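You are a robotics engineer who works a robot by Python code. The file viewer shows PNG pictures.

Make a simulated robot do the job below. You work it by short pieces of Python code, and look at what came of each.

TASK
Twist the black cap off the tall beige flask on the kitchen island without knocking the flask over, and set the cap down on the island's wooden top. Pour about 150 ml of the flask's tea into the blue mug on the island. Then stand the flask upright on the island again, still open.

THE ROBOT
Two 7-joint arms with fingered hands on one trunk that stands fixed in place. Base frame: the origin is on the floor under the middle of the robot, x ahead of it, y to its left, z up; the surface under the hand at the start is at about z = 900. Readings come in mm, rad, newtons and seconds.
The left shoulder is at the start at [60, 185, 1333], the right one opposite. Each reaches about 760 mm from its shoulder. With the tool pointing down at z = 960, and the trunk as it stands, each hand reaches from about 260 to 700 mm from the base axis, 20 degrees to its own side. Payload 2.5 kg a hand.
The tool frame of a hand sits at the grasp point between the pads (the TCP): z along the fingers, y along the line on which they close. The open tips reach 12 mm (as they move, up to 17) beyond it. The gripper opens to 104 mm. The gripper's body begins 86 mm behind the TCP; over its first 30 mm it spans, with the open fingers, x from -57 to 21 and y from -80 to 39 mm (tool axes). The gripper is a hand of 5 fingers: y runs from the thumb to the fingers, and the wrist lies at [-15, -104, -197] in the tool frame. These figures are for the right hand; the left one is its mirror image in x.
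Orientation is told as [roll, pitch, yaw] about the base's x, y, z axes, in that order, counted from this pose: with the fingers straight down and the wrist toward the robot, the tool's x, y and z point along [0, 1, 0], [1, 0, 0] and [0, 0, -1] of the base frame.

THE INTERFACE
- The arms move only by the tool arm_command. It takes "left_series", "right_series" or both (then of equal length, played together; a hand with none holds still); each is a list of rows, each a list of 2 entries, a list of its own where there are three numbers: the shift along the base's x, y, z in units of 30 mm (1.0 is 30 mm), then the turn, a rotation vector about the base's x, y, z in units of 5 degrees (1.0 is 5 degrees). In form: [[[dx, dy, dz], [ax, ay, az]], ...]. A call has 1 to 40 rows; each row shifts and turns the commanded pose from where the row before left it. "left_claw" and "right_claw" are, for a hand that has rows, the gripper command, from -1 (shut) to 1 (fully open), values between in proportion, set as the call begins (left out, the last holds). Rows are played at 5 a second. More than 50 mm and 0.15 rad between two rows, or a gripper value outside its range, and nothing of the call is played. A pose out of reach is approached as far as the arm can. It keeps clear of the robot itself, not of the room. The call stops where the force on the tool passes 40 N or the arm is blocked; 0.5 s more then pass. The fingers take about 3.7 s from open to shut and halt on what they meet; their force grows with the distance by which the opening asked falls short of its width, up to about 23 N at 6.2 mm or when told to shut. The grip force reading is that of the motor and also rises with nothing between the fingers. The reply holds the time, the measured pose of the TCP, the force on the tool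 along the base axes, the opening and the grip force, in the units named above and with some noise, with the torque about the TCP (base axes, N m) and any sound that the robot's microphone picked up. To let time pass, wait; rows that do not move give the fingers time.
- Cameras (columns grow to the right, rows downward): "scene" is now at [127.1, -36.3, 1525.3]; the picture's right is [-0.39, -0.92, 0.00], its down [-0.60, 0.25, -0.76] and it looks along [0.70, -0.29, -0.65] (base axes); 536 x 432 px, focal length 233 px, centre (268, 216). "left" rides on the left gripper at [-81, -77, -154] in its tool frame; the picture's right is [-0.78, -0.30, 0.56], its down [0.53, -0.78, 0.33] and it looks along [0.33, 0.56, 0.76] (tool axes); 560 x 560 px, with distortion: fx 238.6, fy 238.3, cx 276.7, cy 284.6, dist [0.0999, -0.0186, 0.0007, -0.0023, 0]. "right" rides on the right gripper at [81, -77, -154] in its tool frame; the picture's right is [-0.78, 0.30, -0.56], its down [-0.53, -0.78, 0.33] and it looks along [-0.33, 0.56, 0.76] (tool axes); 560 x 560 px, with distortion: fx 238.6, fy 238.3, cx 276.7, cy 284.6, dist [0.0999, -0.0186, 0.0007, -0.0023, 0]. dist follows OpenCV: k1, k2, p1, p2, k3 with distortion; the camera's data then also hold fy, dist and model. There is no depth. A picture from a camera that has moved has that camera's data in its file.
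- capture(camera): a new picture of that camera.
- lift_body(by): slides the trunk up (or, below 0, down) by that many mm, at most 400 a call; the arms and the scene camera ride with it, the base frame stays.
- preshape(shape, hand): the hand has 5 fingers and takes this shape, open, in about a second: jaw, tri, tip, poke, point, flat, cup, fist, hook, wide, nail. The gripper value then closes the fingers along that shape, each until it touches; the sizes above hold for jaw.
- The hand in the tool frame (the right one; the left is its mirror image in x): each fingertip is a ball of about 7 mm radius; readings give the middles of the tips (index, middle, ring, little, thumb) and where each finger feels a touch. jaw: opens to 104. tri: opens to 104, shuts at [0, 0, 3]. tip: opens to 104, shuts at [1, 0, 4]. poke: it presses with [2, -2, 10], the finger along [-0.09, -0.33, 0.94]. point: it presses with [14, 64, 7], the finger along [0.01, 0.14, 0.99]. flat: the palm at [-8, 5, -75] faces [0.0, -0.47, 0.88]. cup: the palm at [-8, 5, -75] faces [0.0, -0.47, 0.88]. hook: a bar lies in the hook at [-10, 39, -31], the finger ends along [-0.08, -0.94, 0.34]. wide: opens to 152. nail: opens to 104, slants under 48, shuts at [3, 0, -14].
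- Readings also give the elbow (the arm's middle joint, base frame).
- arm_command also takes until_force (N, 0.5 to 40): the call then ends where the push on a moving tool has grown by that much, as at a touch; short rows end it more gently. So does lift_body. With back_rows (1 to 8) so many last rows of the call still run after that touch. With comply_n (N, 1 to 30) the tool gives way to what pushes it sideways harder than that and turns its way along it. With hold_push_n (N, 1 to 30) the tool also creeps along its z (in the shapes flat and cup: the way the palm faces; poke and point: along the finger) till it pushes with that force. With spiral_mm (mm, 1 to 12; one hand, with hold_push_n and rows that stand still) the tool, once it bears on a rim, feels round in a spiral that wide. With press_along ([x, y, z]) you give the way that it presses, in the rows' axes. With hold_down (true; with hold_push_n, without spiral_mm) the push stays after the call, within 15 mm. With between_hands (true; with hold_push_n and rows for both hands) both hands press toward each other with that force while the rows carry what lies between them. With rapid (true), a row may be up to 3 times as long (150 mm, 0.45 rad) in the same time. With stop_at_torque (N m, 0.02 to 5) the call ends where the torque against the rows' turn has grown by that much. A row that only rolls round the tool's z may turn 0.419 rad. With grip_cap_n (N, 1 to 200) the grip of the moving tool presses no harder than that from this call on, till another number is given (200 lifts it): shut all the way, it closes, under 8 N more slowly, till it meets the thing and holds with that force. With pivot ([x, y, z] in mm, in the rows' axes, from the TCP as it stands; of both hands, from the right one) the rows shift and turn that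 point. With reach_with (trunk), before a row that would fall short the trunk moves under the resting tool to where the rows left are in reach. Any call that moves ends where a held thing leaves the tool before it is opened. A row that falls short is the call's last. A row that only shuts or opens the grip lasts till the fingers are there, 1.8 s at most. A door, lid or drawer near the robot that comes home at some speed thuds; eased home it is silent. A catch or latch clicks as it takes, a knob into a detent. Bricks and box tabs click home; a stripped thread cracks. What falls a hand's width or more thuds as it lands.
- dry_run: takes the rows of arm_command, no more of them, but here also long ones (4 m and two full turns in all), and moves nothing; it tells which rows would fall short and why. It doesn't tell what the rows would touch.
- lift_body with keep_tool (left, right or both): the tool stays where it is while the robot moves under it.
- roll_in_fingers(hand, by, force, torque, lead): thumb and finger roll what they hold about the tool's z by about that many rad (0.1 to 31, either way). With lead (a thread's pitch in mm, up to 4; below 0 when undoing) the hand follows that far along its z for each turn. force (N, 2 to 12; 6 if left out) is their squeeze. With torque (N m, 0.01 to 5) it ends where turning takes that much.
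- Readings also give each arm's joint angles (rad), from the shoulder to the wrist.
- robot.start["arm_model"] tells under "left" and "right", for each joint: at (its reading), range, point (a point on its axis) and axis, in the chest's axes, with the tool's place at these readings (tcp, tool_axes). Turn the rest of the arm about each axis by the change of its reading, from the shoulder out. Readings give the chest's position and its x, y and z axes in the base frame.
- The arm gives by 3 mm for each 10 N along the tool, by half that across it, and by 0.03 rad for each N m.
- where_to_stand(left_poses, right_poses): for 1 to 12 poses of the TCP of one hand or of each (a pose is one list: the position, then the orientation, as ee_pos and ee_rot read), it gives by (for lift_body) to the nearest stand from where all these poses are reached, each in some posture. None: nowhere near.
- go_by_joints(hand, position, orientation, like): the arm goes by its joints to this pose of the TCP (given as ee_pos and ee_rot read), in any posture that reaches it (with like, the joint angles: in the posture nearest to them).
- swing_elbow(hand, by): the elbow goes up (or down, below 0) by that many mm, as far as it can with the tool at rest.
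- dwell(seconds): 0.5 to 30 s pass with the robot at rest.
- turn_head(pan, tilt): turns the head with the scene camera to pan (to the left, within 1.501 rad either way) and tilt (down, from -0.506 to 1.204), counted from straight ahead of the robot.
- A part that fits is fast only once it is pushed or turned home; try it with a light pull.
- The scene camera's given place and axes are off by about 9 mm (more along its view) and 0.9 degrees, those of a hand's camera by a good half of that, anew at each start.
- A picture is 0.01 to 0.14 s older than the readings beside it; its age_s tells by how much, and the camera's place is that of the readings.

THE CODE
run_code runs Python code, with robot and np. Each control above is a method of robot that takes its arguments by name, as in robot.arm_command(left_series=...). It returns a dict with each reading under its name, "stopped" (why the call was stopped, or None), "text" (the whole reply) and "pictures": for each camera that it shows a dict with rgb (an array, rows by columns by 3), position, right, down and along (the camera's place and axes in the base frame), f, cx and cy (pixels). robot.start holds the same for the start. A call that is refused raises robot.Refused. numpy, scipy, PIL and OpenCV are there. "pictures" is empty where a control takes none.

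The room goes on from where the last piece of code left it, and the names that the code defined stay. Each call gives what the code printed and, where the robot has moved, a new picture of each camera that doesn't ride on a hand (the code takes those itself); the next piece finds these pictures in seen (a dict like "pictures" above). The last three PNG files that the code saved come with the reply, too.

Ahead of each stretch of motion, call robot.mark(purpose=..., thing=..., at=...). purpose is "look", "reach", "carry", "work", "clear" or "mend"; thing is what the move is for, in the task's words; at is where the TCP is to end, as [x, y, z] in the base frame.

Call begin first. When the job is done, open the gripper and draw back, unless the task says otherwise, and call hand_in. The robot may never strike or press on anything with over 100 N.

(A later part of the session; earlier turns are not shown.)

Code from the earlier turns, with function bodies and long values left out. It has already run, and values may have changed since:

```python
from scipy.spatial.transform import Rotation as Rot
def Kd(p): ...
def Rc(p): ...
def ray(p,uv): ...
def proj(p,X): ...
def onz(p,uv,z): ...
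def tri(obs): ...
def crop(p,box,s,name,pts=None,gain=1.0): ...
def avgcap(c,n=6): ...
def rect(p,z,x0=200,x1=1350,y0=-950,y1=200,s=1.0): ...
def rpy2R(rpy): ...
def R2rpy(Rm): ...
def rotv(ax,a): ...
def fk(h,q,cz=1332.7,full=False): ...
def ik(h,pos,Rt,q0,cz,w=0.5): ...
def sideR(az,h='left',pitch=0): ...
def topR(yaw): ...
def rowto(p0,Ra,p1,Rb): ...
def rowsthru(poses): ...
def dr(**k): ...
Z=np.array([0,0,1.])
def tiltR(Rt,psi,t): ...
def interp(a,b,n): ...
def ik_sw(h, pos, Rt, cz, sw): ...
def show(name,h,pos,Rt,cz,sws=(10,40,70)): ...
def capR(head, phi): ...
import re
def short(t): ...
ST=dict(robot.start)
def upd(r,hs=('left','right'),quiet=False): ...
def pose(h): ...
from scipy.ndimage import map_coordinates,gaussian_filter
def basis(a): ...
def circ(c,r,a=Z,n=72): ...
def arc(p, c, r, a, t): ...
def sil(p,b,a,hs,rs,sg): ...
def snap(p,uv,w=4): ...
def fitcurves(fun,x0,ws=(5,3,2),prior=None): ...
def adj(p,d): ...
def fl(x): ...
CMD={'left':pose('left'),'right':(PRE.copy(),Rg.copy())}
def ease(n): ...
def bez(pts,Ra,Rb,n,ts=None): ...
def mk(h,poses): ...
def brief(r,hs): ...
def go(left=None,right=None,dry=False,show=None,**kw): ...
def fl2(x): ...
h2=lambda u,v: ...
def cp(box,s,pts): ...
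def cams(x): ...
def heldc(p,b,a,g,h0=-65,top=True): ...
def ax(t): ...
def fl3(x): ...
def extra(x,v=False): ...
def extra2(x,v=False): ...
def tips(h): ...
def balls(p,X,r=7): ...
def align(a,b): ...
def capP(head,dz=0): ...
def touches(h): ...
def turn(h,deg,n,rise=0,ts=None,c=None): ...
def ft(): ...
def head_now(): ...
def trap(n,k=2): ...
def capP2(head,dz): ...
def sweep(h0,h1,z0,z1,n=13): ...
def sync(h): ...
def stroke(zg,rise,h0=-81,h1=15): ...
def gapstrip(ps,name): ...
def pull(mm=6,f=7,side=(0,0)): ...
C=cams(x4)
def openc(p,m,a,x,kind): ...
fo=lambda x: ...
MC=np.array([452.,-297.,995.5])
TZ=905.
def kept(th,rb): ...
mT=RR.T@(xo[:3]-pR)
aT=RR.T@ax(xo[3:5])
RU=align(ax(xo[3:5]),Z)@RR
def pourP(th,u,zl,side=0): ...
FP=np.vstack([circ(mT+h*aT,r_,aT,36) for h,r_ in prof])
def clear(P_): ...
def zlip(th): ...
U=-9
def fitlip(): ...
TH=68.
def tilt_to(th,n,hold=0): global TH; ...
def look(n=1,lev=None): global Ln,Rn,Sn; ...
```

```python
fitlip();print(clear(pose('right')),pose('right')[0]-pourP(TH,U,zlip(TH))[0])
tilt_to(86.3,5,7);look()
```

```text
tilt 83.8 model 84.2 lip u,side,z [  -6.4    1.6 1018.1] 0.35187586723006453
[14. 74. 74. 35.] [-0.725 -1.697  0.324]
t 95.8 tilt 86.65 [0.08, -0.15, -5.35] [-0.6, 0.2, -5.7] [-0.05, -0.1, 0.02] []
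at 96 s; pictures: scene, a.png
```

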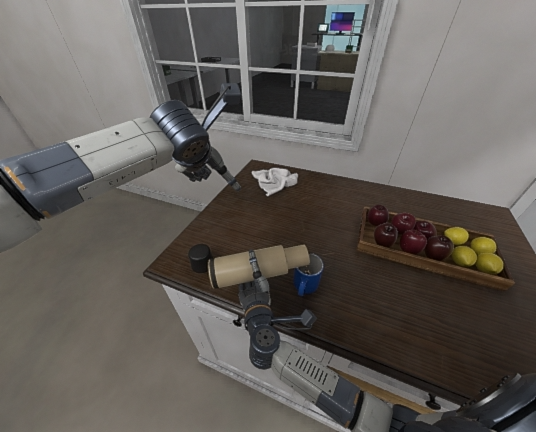

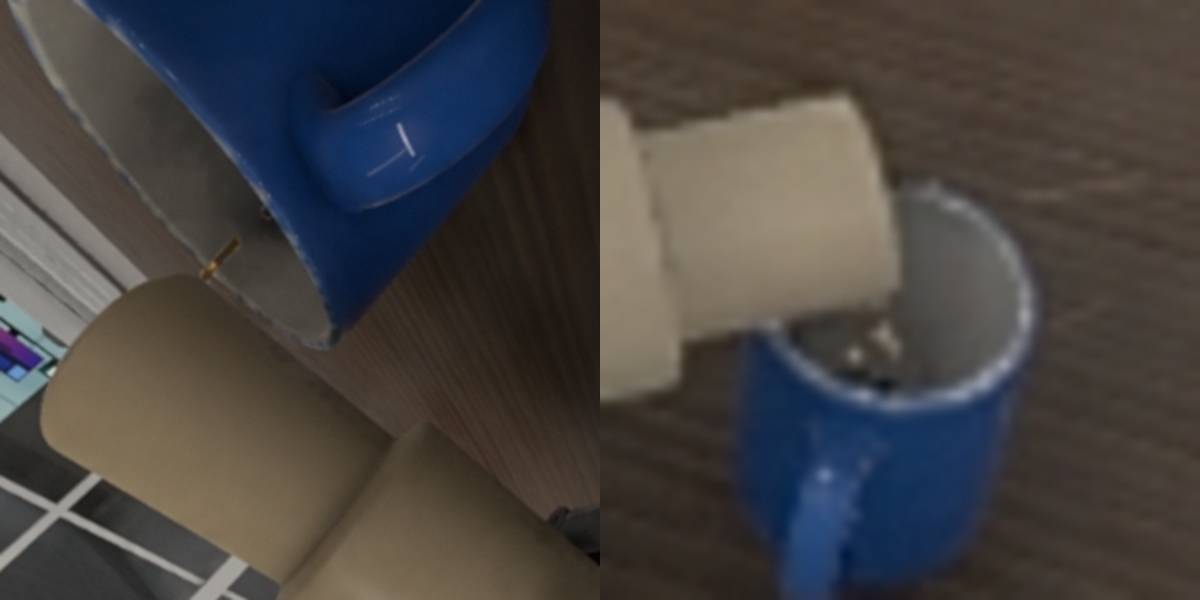

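```python
LOG=[]
def weigh(s):
    t0=ST['t'];r=upd(robot.dwell(seconds=s),quiet=True);w=r['right_mean force'][2]
    LOG.append((r['t']-s/2,s,TH,w));print('t',r['t'],'w',w,'ml',round((w+5.6)/9.81*1000),[l for l in r['text'].split('\n') if not re.match(r'(t:|left|right|chest|trunk|head)',l)]);return (w+5.6)/9.81*1000
tilt_to(88.7,5,0);weigh(2);look()
```

```text
t 99.9 tilt 88.82 None [0.1, 0.5, -4.9] [-0.05, -0.13, 0.03] []
t 101.9 w -4.91 ml 70 []
at 102 s; pictures: scene, a.png
```

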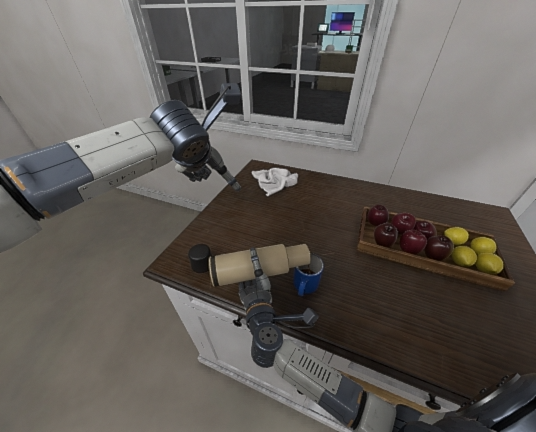

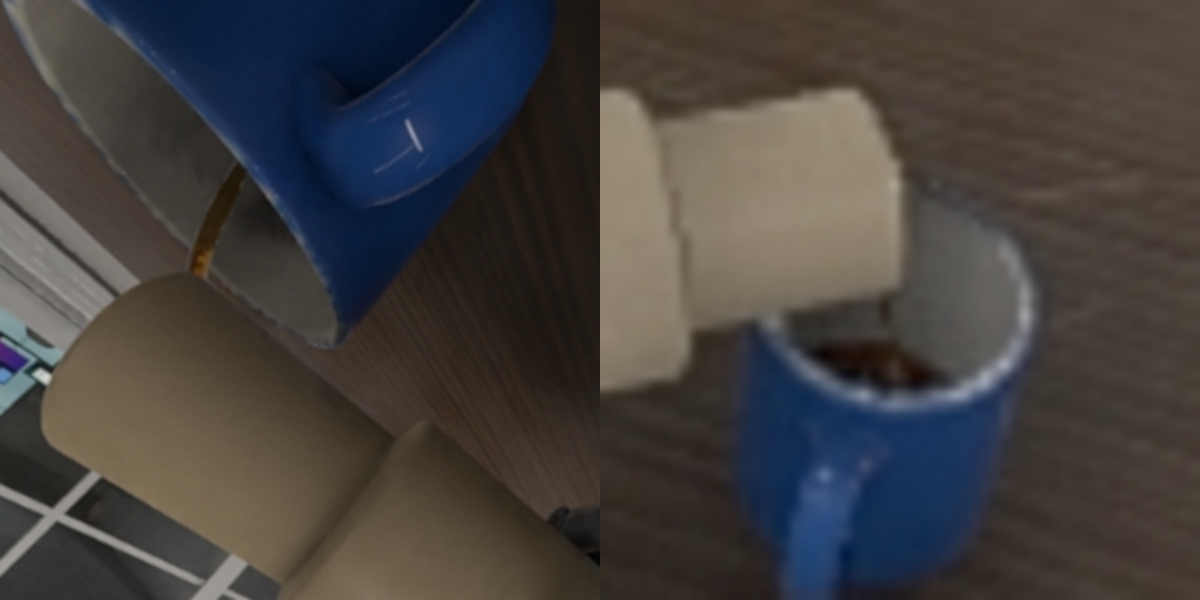

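```python
rin=lambda z:np.interp(z,[909,995],[34,35.8])
def vol(z): return np.pi*((rin(909)+rin(z))/2)**2*(z-909)/1000
def level(p,key='S',angs=(130,137,144,151,158),v=False):
    q=adj(p,C[key]);zs=np.arange(912,985,.5);im=p['rgb'].astype(float)[...,2];out=[]
    for a in angs:
        X=np.array([arc(q,np.r_[MC[:2],z],rin(z),Z,[a])[0] for z in zs]);uv=proj(q,X)
        T=X+(q['position']-X)*((MC[2]-X[:,2])/(q['position'][2]-X[:,2]))[:,None];vis=np.linalg.norm((T-MC)[:,:2],axis=1)<34
        b=map_coordinates(im,[uv[:,1],uv[:,0]],order=1);g=np.r_[np.zeros(8),b[16:]-b[:-16],np.zeros(8)]*vis
        i=g.argmax();w=np.maximum(g-g[i]*.5,0)*(np.abs(zs-zs[i])<8);out.append((zs*w).sum()/max(w.sum(),1e-9))
    z=np.median(out)
    if v: print('levels',np.round(out,1),'ml',round(vol(z)))
    return z
level(Sn,v=True)
weigh(2);look();z=level(Sn,v=True)
crop(Sn,(285,245,335,290),18,'b.png',np.vstack([proj(adj(Sn,C['S']),circ(np.r_[MC[:2],z],rin(z),Z,72)),proj(adj(Sn,C['S']),circ(MC,37.8,Z,72))]),1.4)
```

```text
levels [955.  978.7 926.3 923.8 922.4] ml 63
t 106.5 w -4.67 ml 95 []
levels [962.8 932.6 929.5 929.8 928.4] ml 77
at 107 s; pictures: scene, a.png, b.png
```

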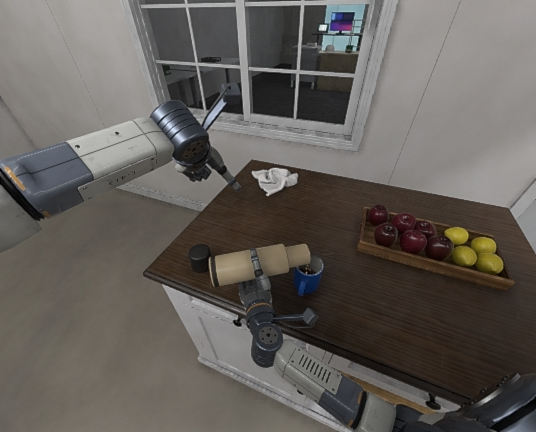

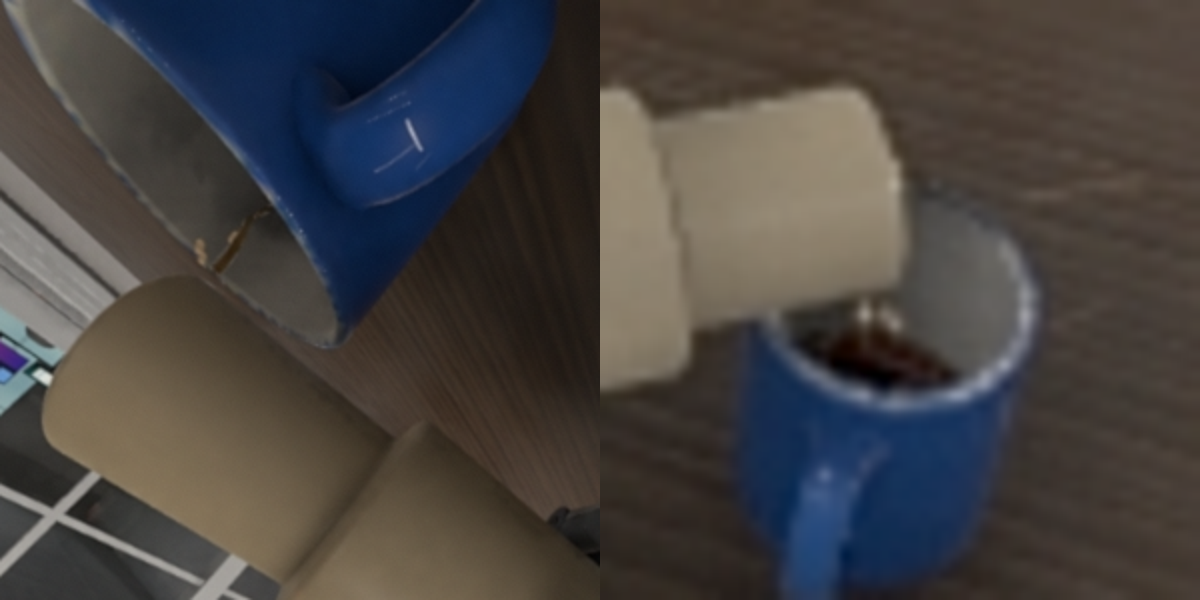

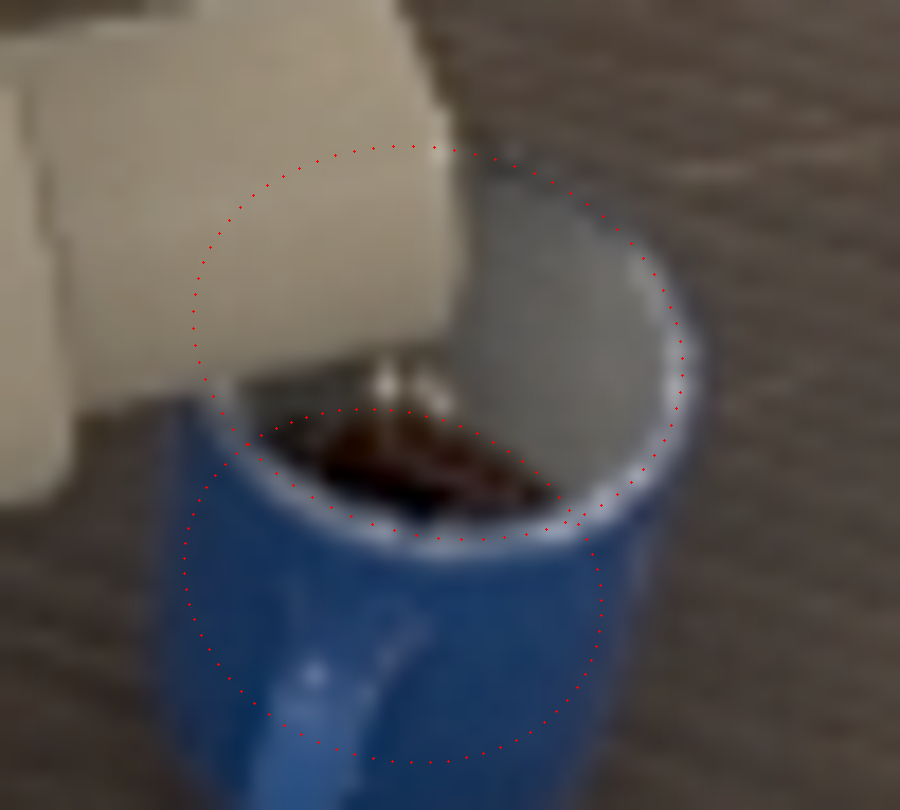

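```python
U=-4
tilt_to(90.9,4,0)
for i in range(4):
    weigh(1);Sn=avgcap('scene',1);z=level(Sn,angs=(137,144,151,158,165),v=True)
    if z>=948: tilt_to(80,5,0);break
look()
crop(Sn,(285,245,335,290),18,'b.png',np.vstack([proj(adj(Sn,C['S']),circ(np.r_[MC[:2],z],rin(z),Z,72)),proj(adj(Sn,C['S']),circ(MC,37.8,Z,72))]),1.4)
```

```text
t 110.3 tilt 90.83 None [-0.1, -0.3, -5.1] [-0.05, -0.1, -0.02] []
t 111.3 w -4.67 ml 95 []
levels [937.4 934.7 933.  936.7 935.7] ml 99
t 112.4 w -4.45 ml 117 []
levels [939.9 939.5 939.9 939.  938.4] ml 113
t 113.5 w -4.48 ml 114 []
levels [939.6 936.3 936.4 940.6 917.4] ml 101
t 114.5 w -4.22 ml 141 []
levels [942.7 942.9 942.8 943.3 943.9] ml 126
at 115 s; pictures: scene, a.png, b.png
```

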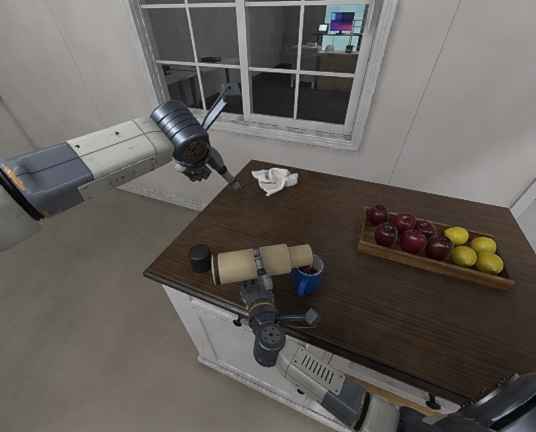

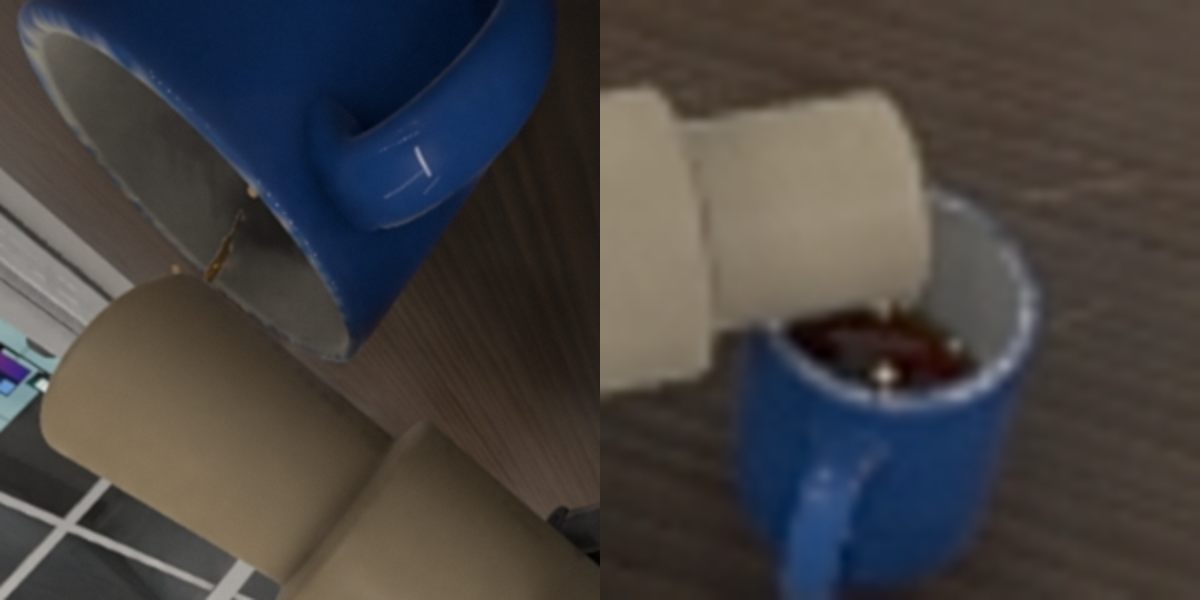

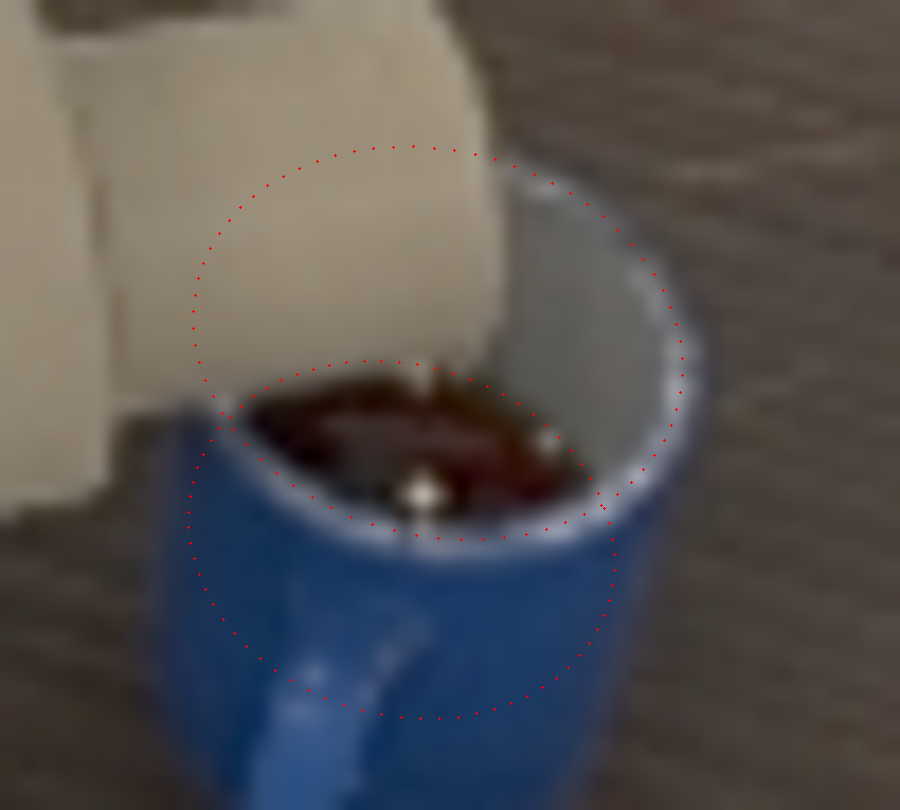

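```python
A5=(123,130,137,144,151)
Sn=avgcap('scene',1);z=level(Sn,angs=A5,v=True)
if z<947.5:
    tilt_to(91.6,2,0)
    for i in range(5):
        weigh(0.8);Sn=avgcap('scene',1);z=level(Sn,angs=A5,v=True)
        if z>=947.7: break
tilt_to(80,5,0)
weigh(6)
look(6);z=level(Sn,angs=A5,v=True)
crop(Sn,(285,245,335,290),18,'b.png',np.vstack([proj(adj(Sn,C['S']),circ(np.r_[MC[:2],z],rin(z),Z,72)),proj(adj(Sn,C['S']),circ(MC,37.8,Z,72))]),1.4)
```

```text
levels [948.4 944.5 945.2 945.1 944.3] ml 134
t 117.9 tilt 91.66 None [0.7, -1.3, -3.6] [-0.03, -0.07, 0.01] []
t 118.7 w -4.12 ml 151 []
levels [949.2 946.7 946.2 944.3 941. ] ml 138
t 119.6 w -4.16 ml 147 []
levels [950.5 947.7 946.8 946.3 941.2] ml 141
t 120.4 w -4.05 ml 158 []
levels [950.7 947.6 947.6 948.  947.5] ml 144
t 121.3 w -4.08 ml 155 []
levels [950.5 948.7 949.  944.9 948.3] ml 148
t 122.6 tilt 79.97 None [-0.1, -0.1, -3.8] [-0.04, -0.06, 0.05] []
t 128.6 w -4.0 ml 163 []
levels [950.2 948.1 948.2 948.5 948. ] ml 146
at 129 s; pictures: scene, a.png, b.png
```

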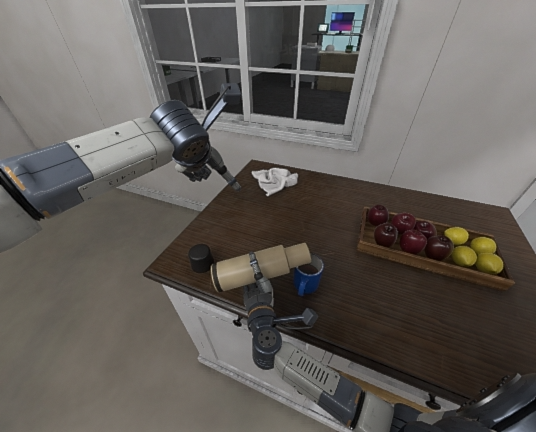

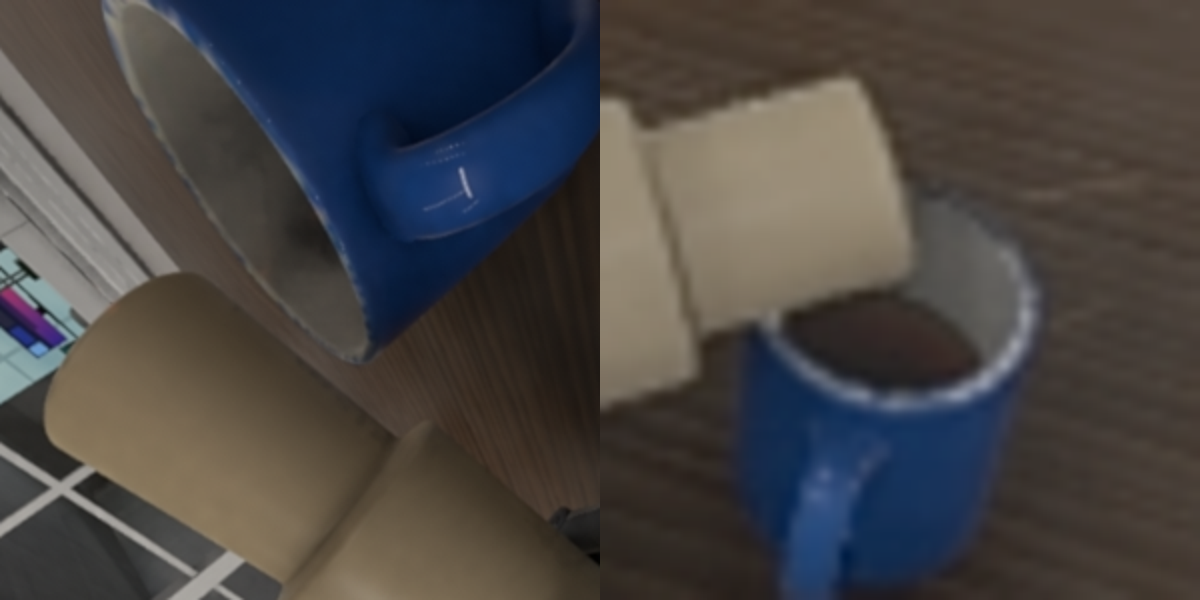

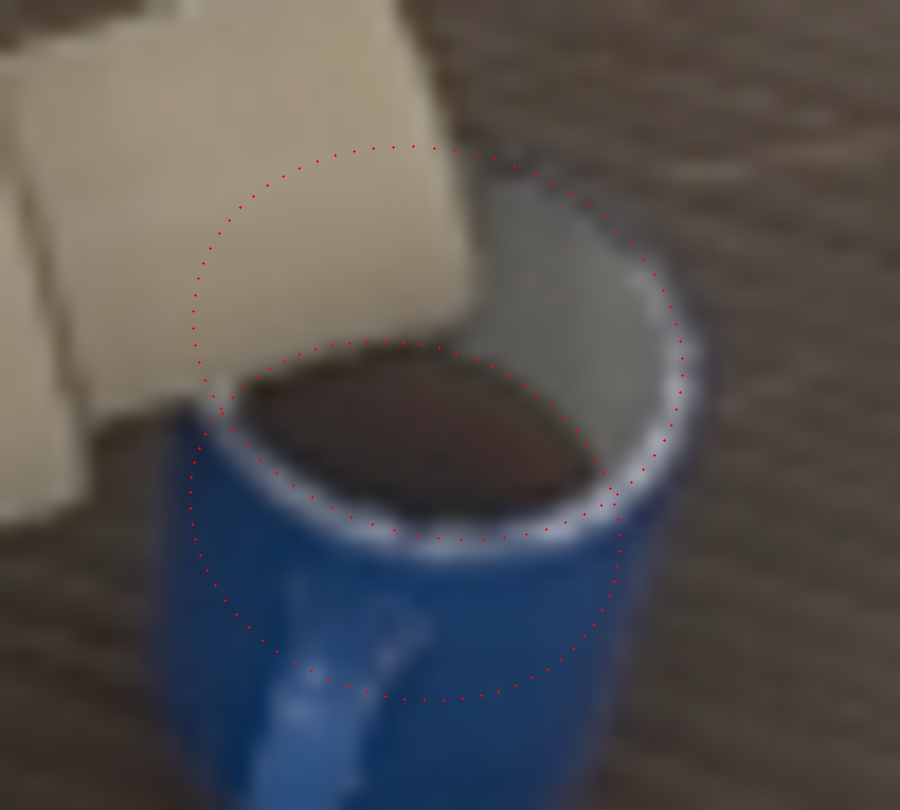

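```python
sync('right');p,Rt=CMD['right']
RE=rotv(Z,np.radians(-10))@RU;FE=np.array([626,-228.])
bT=mT-250*aT
PE=np.r_[FE,TZ+14]-RE@bT
ts=ease(24);pp=bez([p,p+[5,0,25],PE+[-50,40,25],PE],Rt,RE,24,ts)
rv=Rot.from_matrix(RE@Rt.T).as_rotvec();tr=np.r_[ease(20),np.ones(4)]
path=[(q[0],Rot.from_rotvec(rv*s).as_matrix()@Rt) for q,s in zip(pp,tr)]
cl=np.array([clear(q) for q in path]);print(cl.min(0),PE)
LT=tips('left')
print('left hand',min(np.linalg.norm((q+FP@Rq.T)[:,None]-LT[None],axis=2).min() for q,Rq in path),'cap',min(np.linalg.norm((q+FP@Rq.T)[:,:2]-[647,-15],axis=1).min()-38 for q,Rq in path))
t=go(right=path+[(PE-25*Z,RE)],dry=True);print(t)
if 'every row' in t and cl.min()>10:
    robot.mark(purpose='carry',thing='tall beige flask',at=[float(v) for v in PE-14*Z])
    r=go(right=path)
    Rn=avgcap('right',4);Ln=avgcap('left',6);Sn=avgcap('scene',6)
    crop(Rn,(0,0,560,560),2,'a.png',gain=1.3);crop(Ln,(0,0,560,560),2,'b.png',gain=1.3)
    lip,aE=fitlip();print(aE)
```

```text
[16. 14. 30. 26.] [ 648.563 -229.301 1025.824]
left hand 79.37620454103796 cap 70.09870751144553
every row is in reach
t: 133.8
right_ee_pos: [648.8, -229.2, 1024.8]
right_ee_rot: [1.512, -0.035, -1.479]
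right_force: [-1.2, 0.3, -4.2]
right_torque: [-0.01, -0.07, -0.01]
right_gripper_width: 52.5
right_grasp_force: 22.7
right_fingertips: [[4.9, 32.5, 4.4], [-11.1, 31.1, 3.4], [-27.5, 32.9, -0.4], [-42.6, 38.9, -12.7], [-0.6, -37.0, 1.8]]
right_touch: [[7.3, 33.2, -16.9], [-11.5, 27.0, 1.2], [-28.3, 28.8, -1.7], [-45.4, 33.6, -22.9], [0.2, -38.0, -19.0]]
right_joint angles: [0.55, 0.199, -0.693, 0.881, 1.888, 0.965, 0.3]
right_elbow: [212.2, -226.7, 1115.4]
right joints allow a turn about the tool's z of: [1.047, -0.524]
chest position: [-0.2, -0.1, 1332.5]
tilt 2.6 model 0.6 lip u,side,z [-100.7  180.4 1166.2] 0.4439620830501535
[ 0.044 -0.013  0.999]
at 134 s; pictures: scene, a.png, b.png
```

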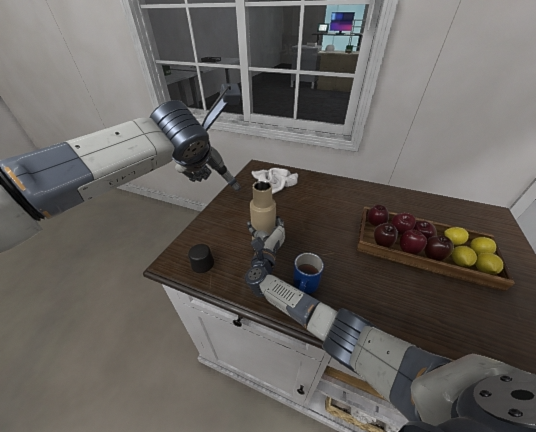

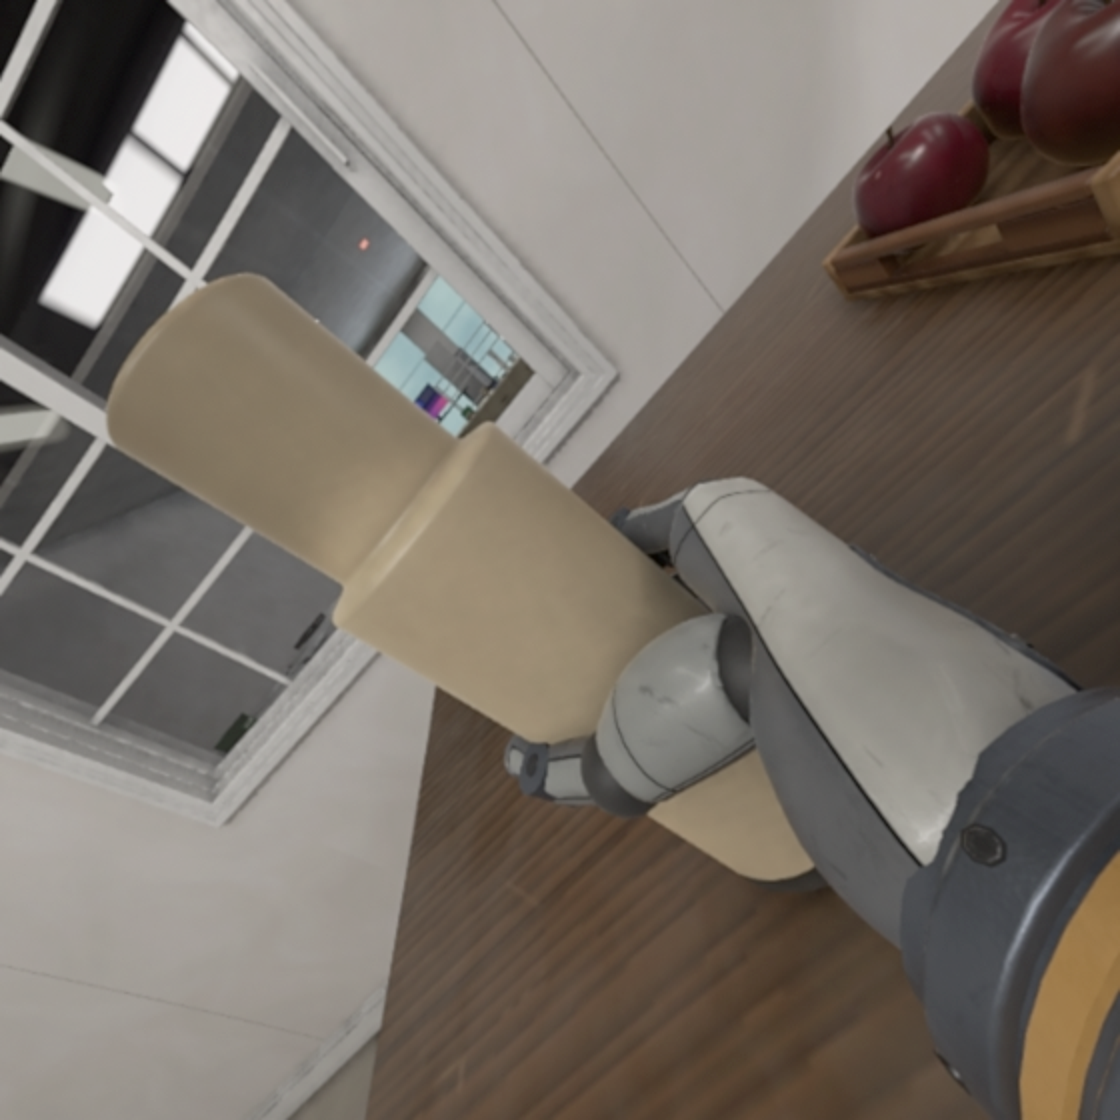

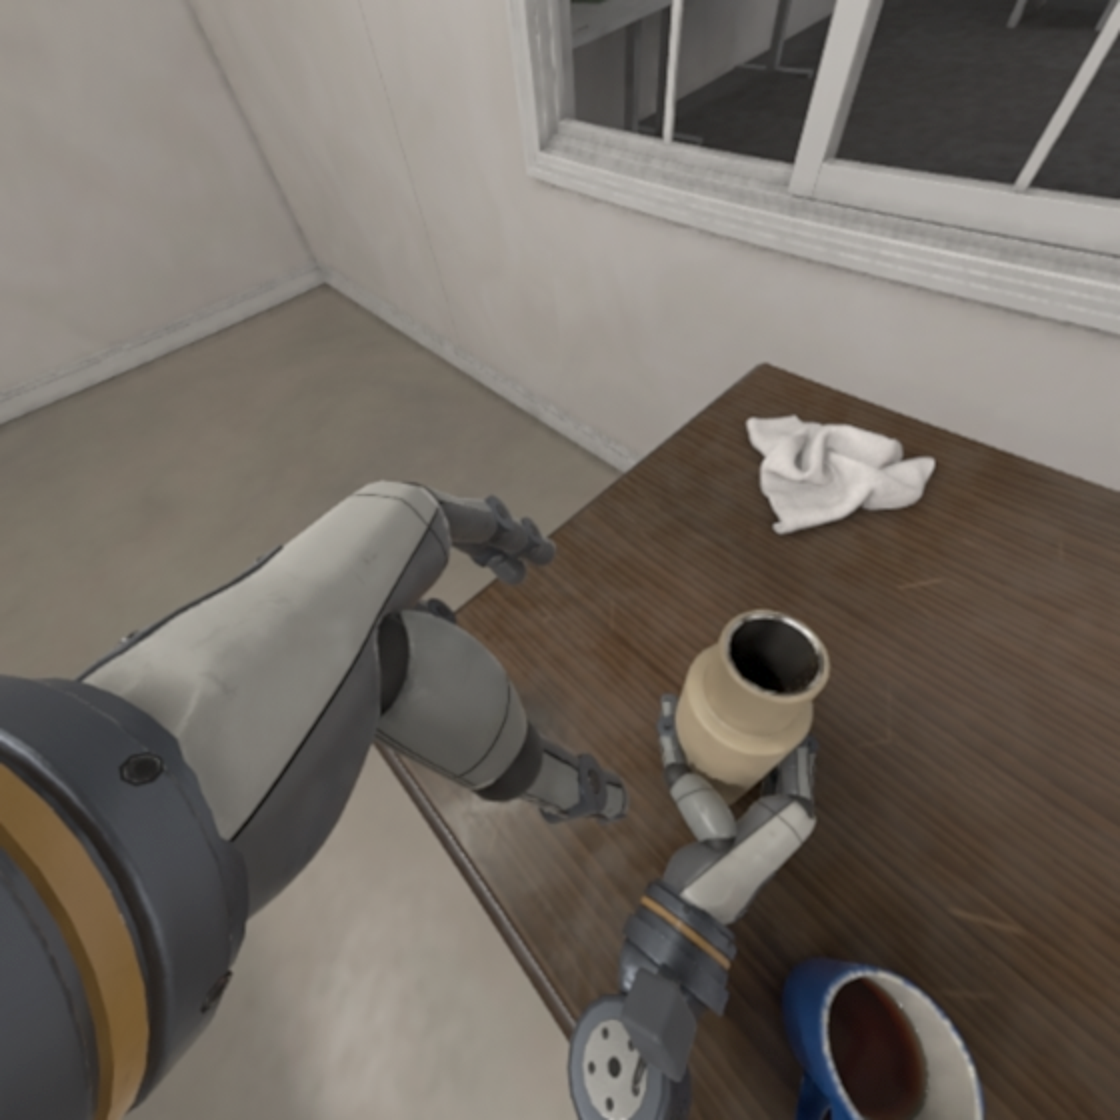

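```python
sync('right');p,Rt=CMD['right']
rv=Rot.from_matrix(align(aE,Z)).as_rotvec()*0.8;c=p+Rt@(mT-142*aT)
path=[]
for i,z in enumerate([2,5,8,10,12,14,16,18,20,22,24]):
    Q=Rot.from_rotvec(rv*min(1,(i+1)/3)).as_matrix();path.append((c+Q@(p-c)-z*Z,Q@Rt))
print(go(right=path,dry=True))
robot.mark(purpose='carry',thing='tall beige flask',at=[float(v) for v in PE-14*Z])
r=go(right=path,until_force=4)
Rn=avgcap('right',3);Ln=avgcap('left',3);Sn=avgcap('scene',3);lip,aE=fitlip();print(aE)
crop(Rn,(0,0,560,560),2,'a.png',gain=1.3)
```

```text
every row is in reach
t: 136.0
right_ee_pos: [648.1, -229.2, 1012.7]
right_ee_rot: [1.548, -0.049, -1.477]
right_force: [0.2, -0.6, -1.8]
right_torque: [-0.01, -0.06, 0.02]
right_gripper_width: 53.1
right_grasp_force: 22.7
right_fingertips: [[6.0, 30.9, 3.8], [-11.1, 31.1, 3.4], [-26.6, 33.3, 0.4], [-44.2, 39.4, -12.2], [1.5, -38.8, 3.1]]
right_touch: [[8.2, 33.8, -17.0], [-10.8, 26.4, 0.9], [-26.0, 28.5, -2.6], [-45.2, 33.6, -23.9], [0.0, -37.7, -20.0]]
right_joint angles: [0.585, 0.162, -0.731, 0.73, 1.794, 0.977, 0.459]
right_elbow: [221.6, -216.6, 1117.7]
right joints allow a turn about the tool's z of: [1.047, -0.175]
chest position: [-0.5, 0.0, 1332.5]
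stopped in row 9 (right hand): the force on the tool changed by as much as was asked; the commanded pose now lies on the row's line, as far along as the tool got
STOPPED stopped in row 9 (right hand): the force on the tool changed by as much as was asked; the commanded pose now lies on the row's line, as far along as the tool got
tilt 0.1 model 1.7 lip u,side,z [-121.8  143.5 1156.3] 0.43350364544900644
[-0.001  0.002  1.   ]
at 136 s; pictures: scene, a.png
```

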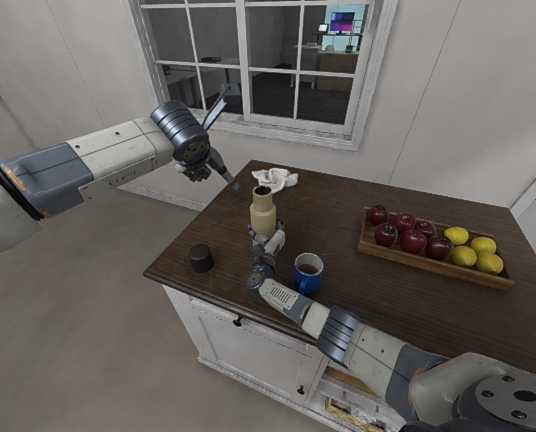

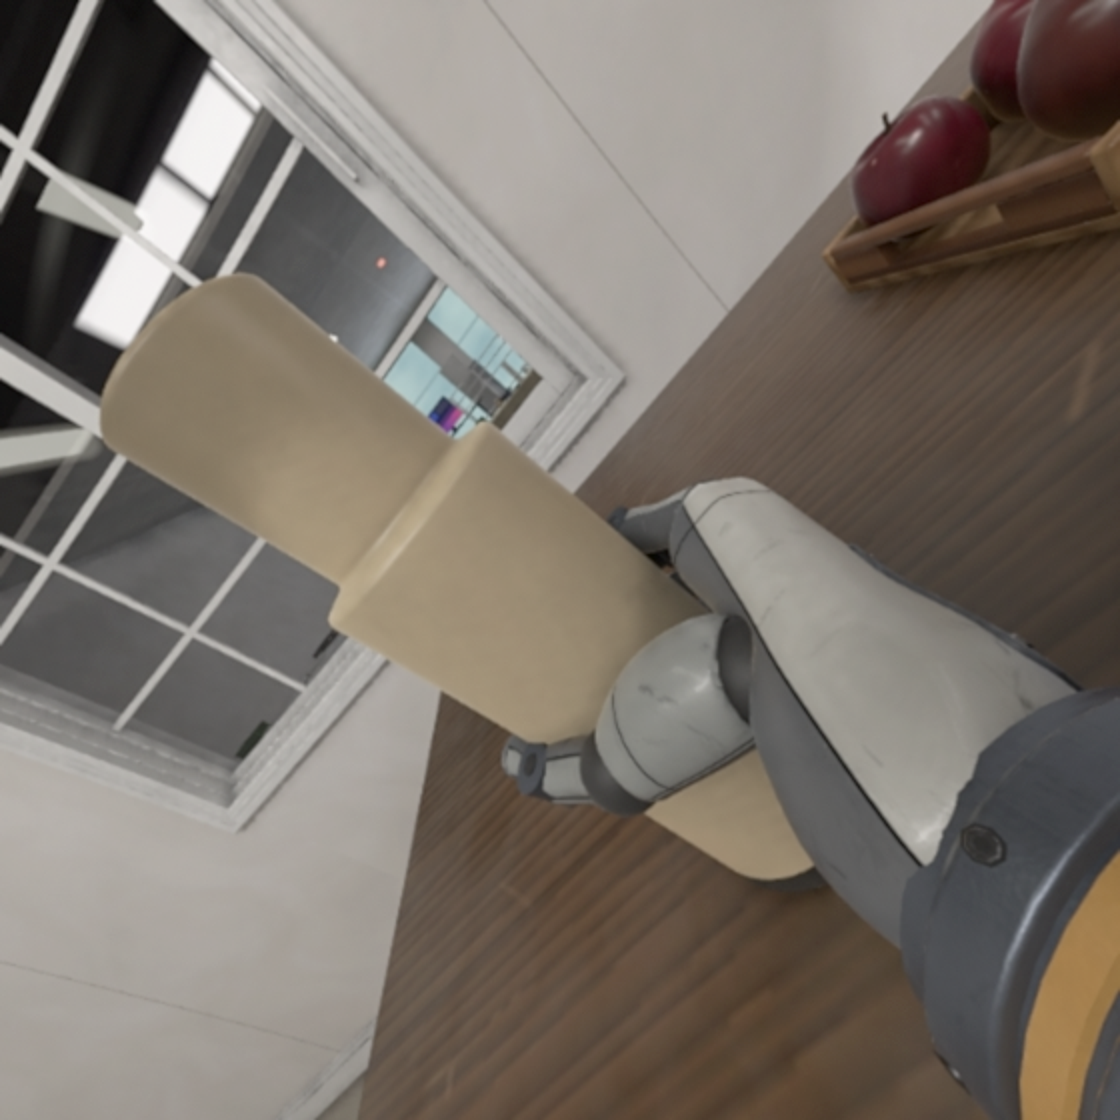

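```python
sync('right');p,Rt=CMD['right']
back=-Rt[:,2]*[1,1,0];back/=np.linalg.norm(back)
END=p+135*back+115*Z-2*Rt[:,1]
robot.mark(purpose='clear',thing='tall beige flask',at=[float(v) for v in END])
r=go(right=[CMD['right']],right_claw=1,show=[]);ft();print(ST.get('right_fingertips'),r.get('right_touch'))
sync('right');p,Rt=CMD['right']
path=bez([p,p+35*back+75*Z-2*Rt[:,1],END],Rt,Rt,13)
cl=np.array([clear(q) for q in path]);print(cl[:,2])
t=go(right=path,dry=True);print(t)
if ST['right_gripper_width']>98 and 'every row' in t and cl[:,2].min()>15:
    r=go(right=path)
Rn=avgcap('right',4);Ln=avgcap('left',8);Sn=avgcap('scene',6)
crop(Rn,(0,0,560,560),2,'a.png',gain=1.3);crop(Ln,(160,260,560,560),3,'b.png',gain=1.4);crop(Sn,(140,150,400,340),4,'c.png',gain=1.3)
```

```text
t 137.8 | L [0.3, 0.6, -0.5] [0.03, -0.03, -0.01] 88.9 | R [-0.3, -0.5, 0.9] [-0.01, -0.03, 0.01] 96.4 []
[[5.6, 58.2, 2.8], [-11.5, 59.1, 4.4], [-27.8, 60.4, -0.2], [-41.6, 54.6, -16.9], [-0.5, -59.0, 1.8]] None
[43. 41. 36. 29. 23. 26. 37. 49. 59. 68. 74. 78. 80.]
every row is in reach
at 138 s; pictures: scene, a.png, b.png, c.png
```

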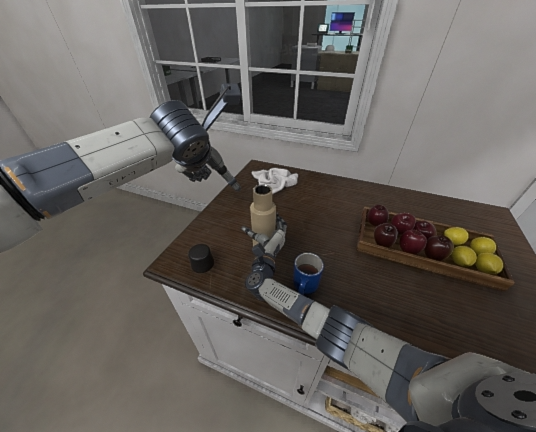

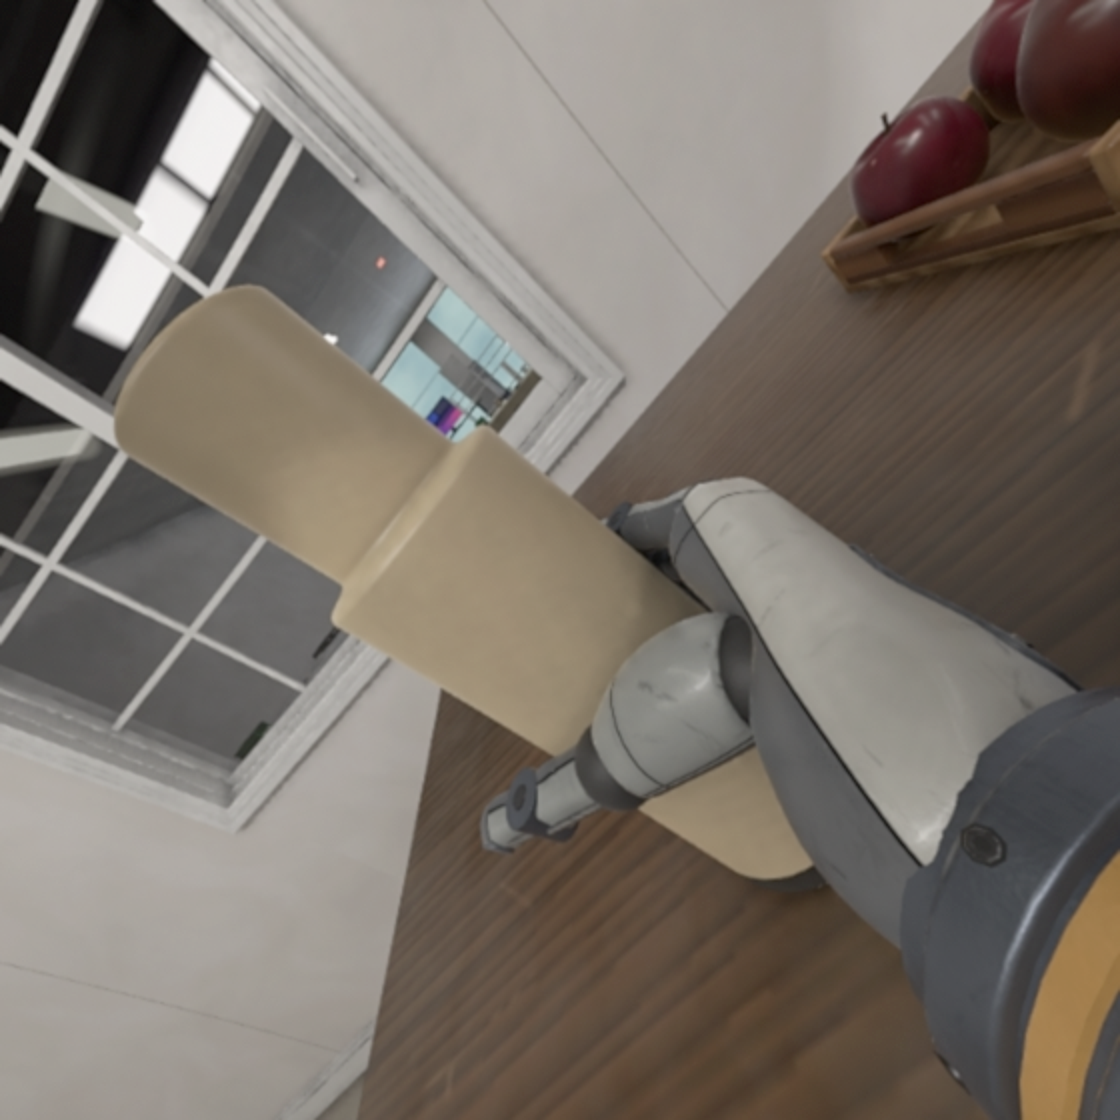

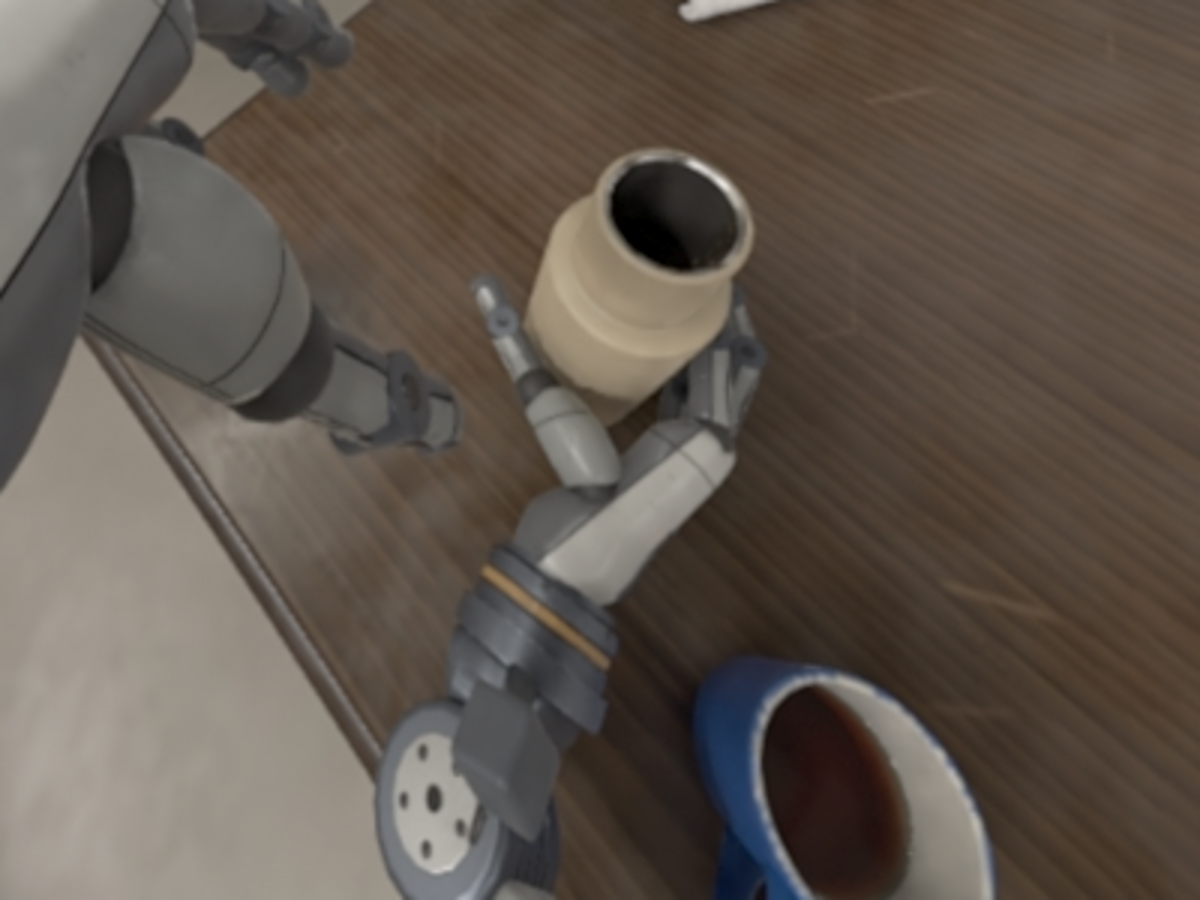

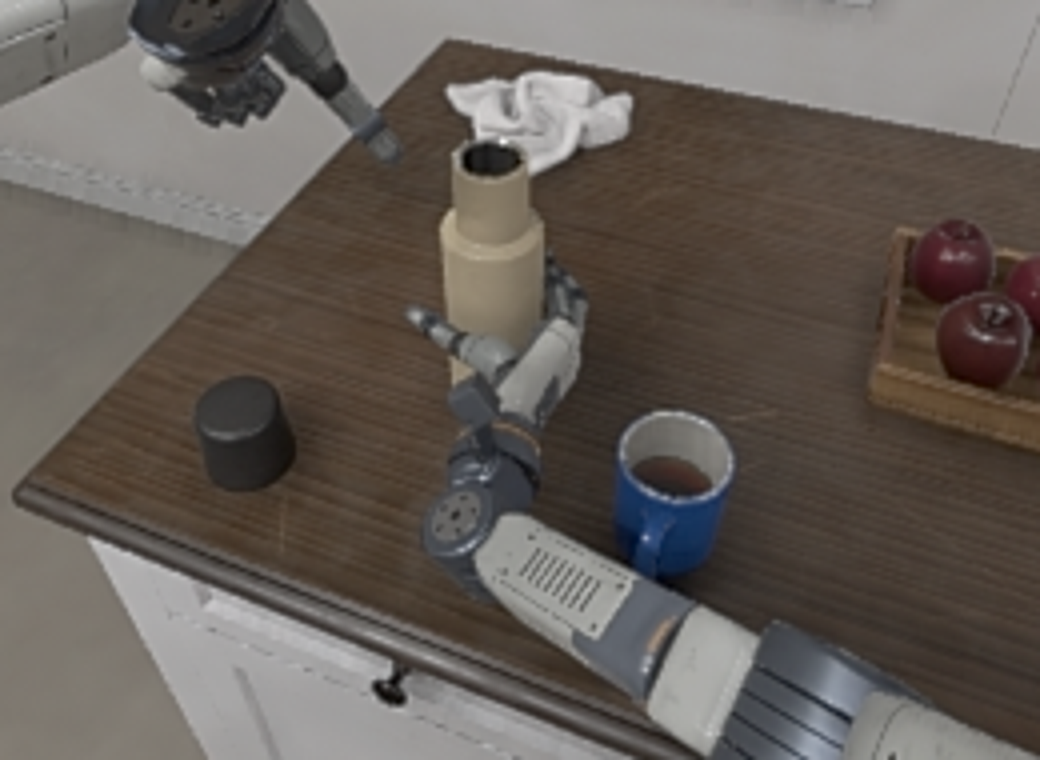

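```python
zL=level(Ln,'L',angs=(150,165,180,195,210),v=True);zS=level(Sn,'S',angs=(150,165,180,195,210),v=True)
if 135<vol((zL+zS)/2)<170:
    robot.mark(purpose='clear',thing='tall beige flask',at=[float(v) for v in END])
    r=go(right=path)
    Rn=avgcap('right',4);Ln=avgcap('left',6);Sn=avgcap('scene',6)
    crop(Rn,(0,0,560,560),2,'a.png',gain=1.3);crop(Ln,(160,260,560,560),3,'b.png',gain=1.4);crop(Sn,(130,130,536,400),3,'c.png',gain=1.3)
```

```text
levels [950.1 949.4 948.8 948.8 947.7] ml 148
levels [947.4 948.4 948.7 948.2 949.1] ml 147
t: 141.2
right_ee_pos: [512.9, -241.1, 1127.3]
right_ee_rot: [1.552, -0.05, -1.481]
right_force: [-0.2, 0.1, 0.9]
right_torque: [0.0, 0.0, -0.01]
right_gripper_width: 96.4
right_grasp_force: 0.0
right_fingertips: [[5.7, 59.0, 3.1], [-11.5, 59.1, 4.4], [-27.8, 60.4, -0.2], [-41.9, 54.5, -18.7], [-0.5, -59.0, 1.8]]
right_joint angles: [0.072, 0.497, -0.546, 1.936, 2.073, 1.203, -0.194]
right_elbow: [92.0, -304.8, 1093.7]
right joints allow a turn about the tool's z of: [0.873, -3.665]
chest position: [-0.7, 0.0, 1332.8]
at 142 s; pictures: scene, a.png, b.png, c.png
```

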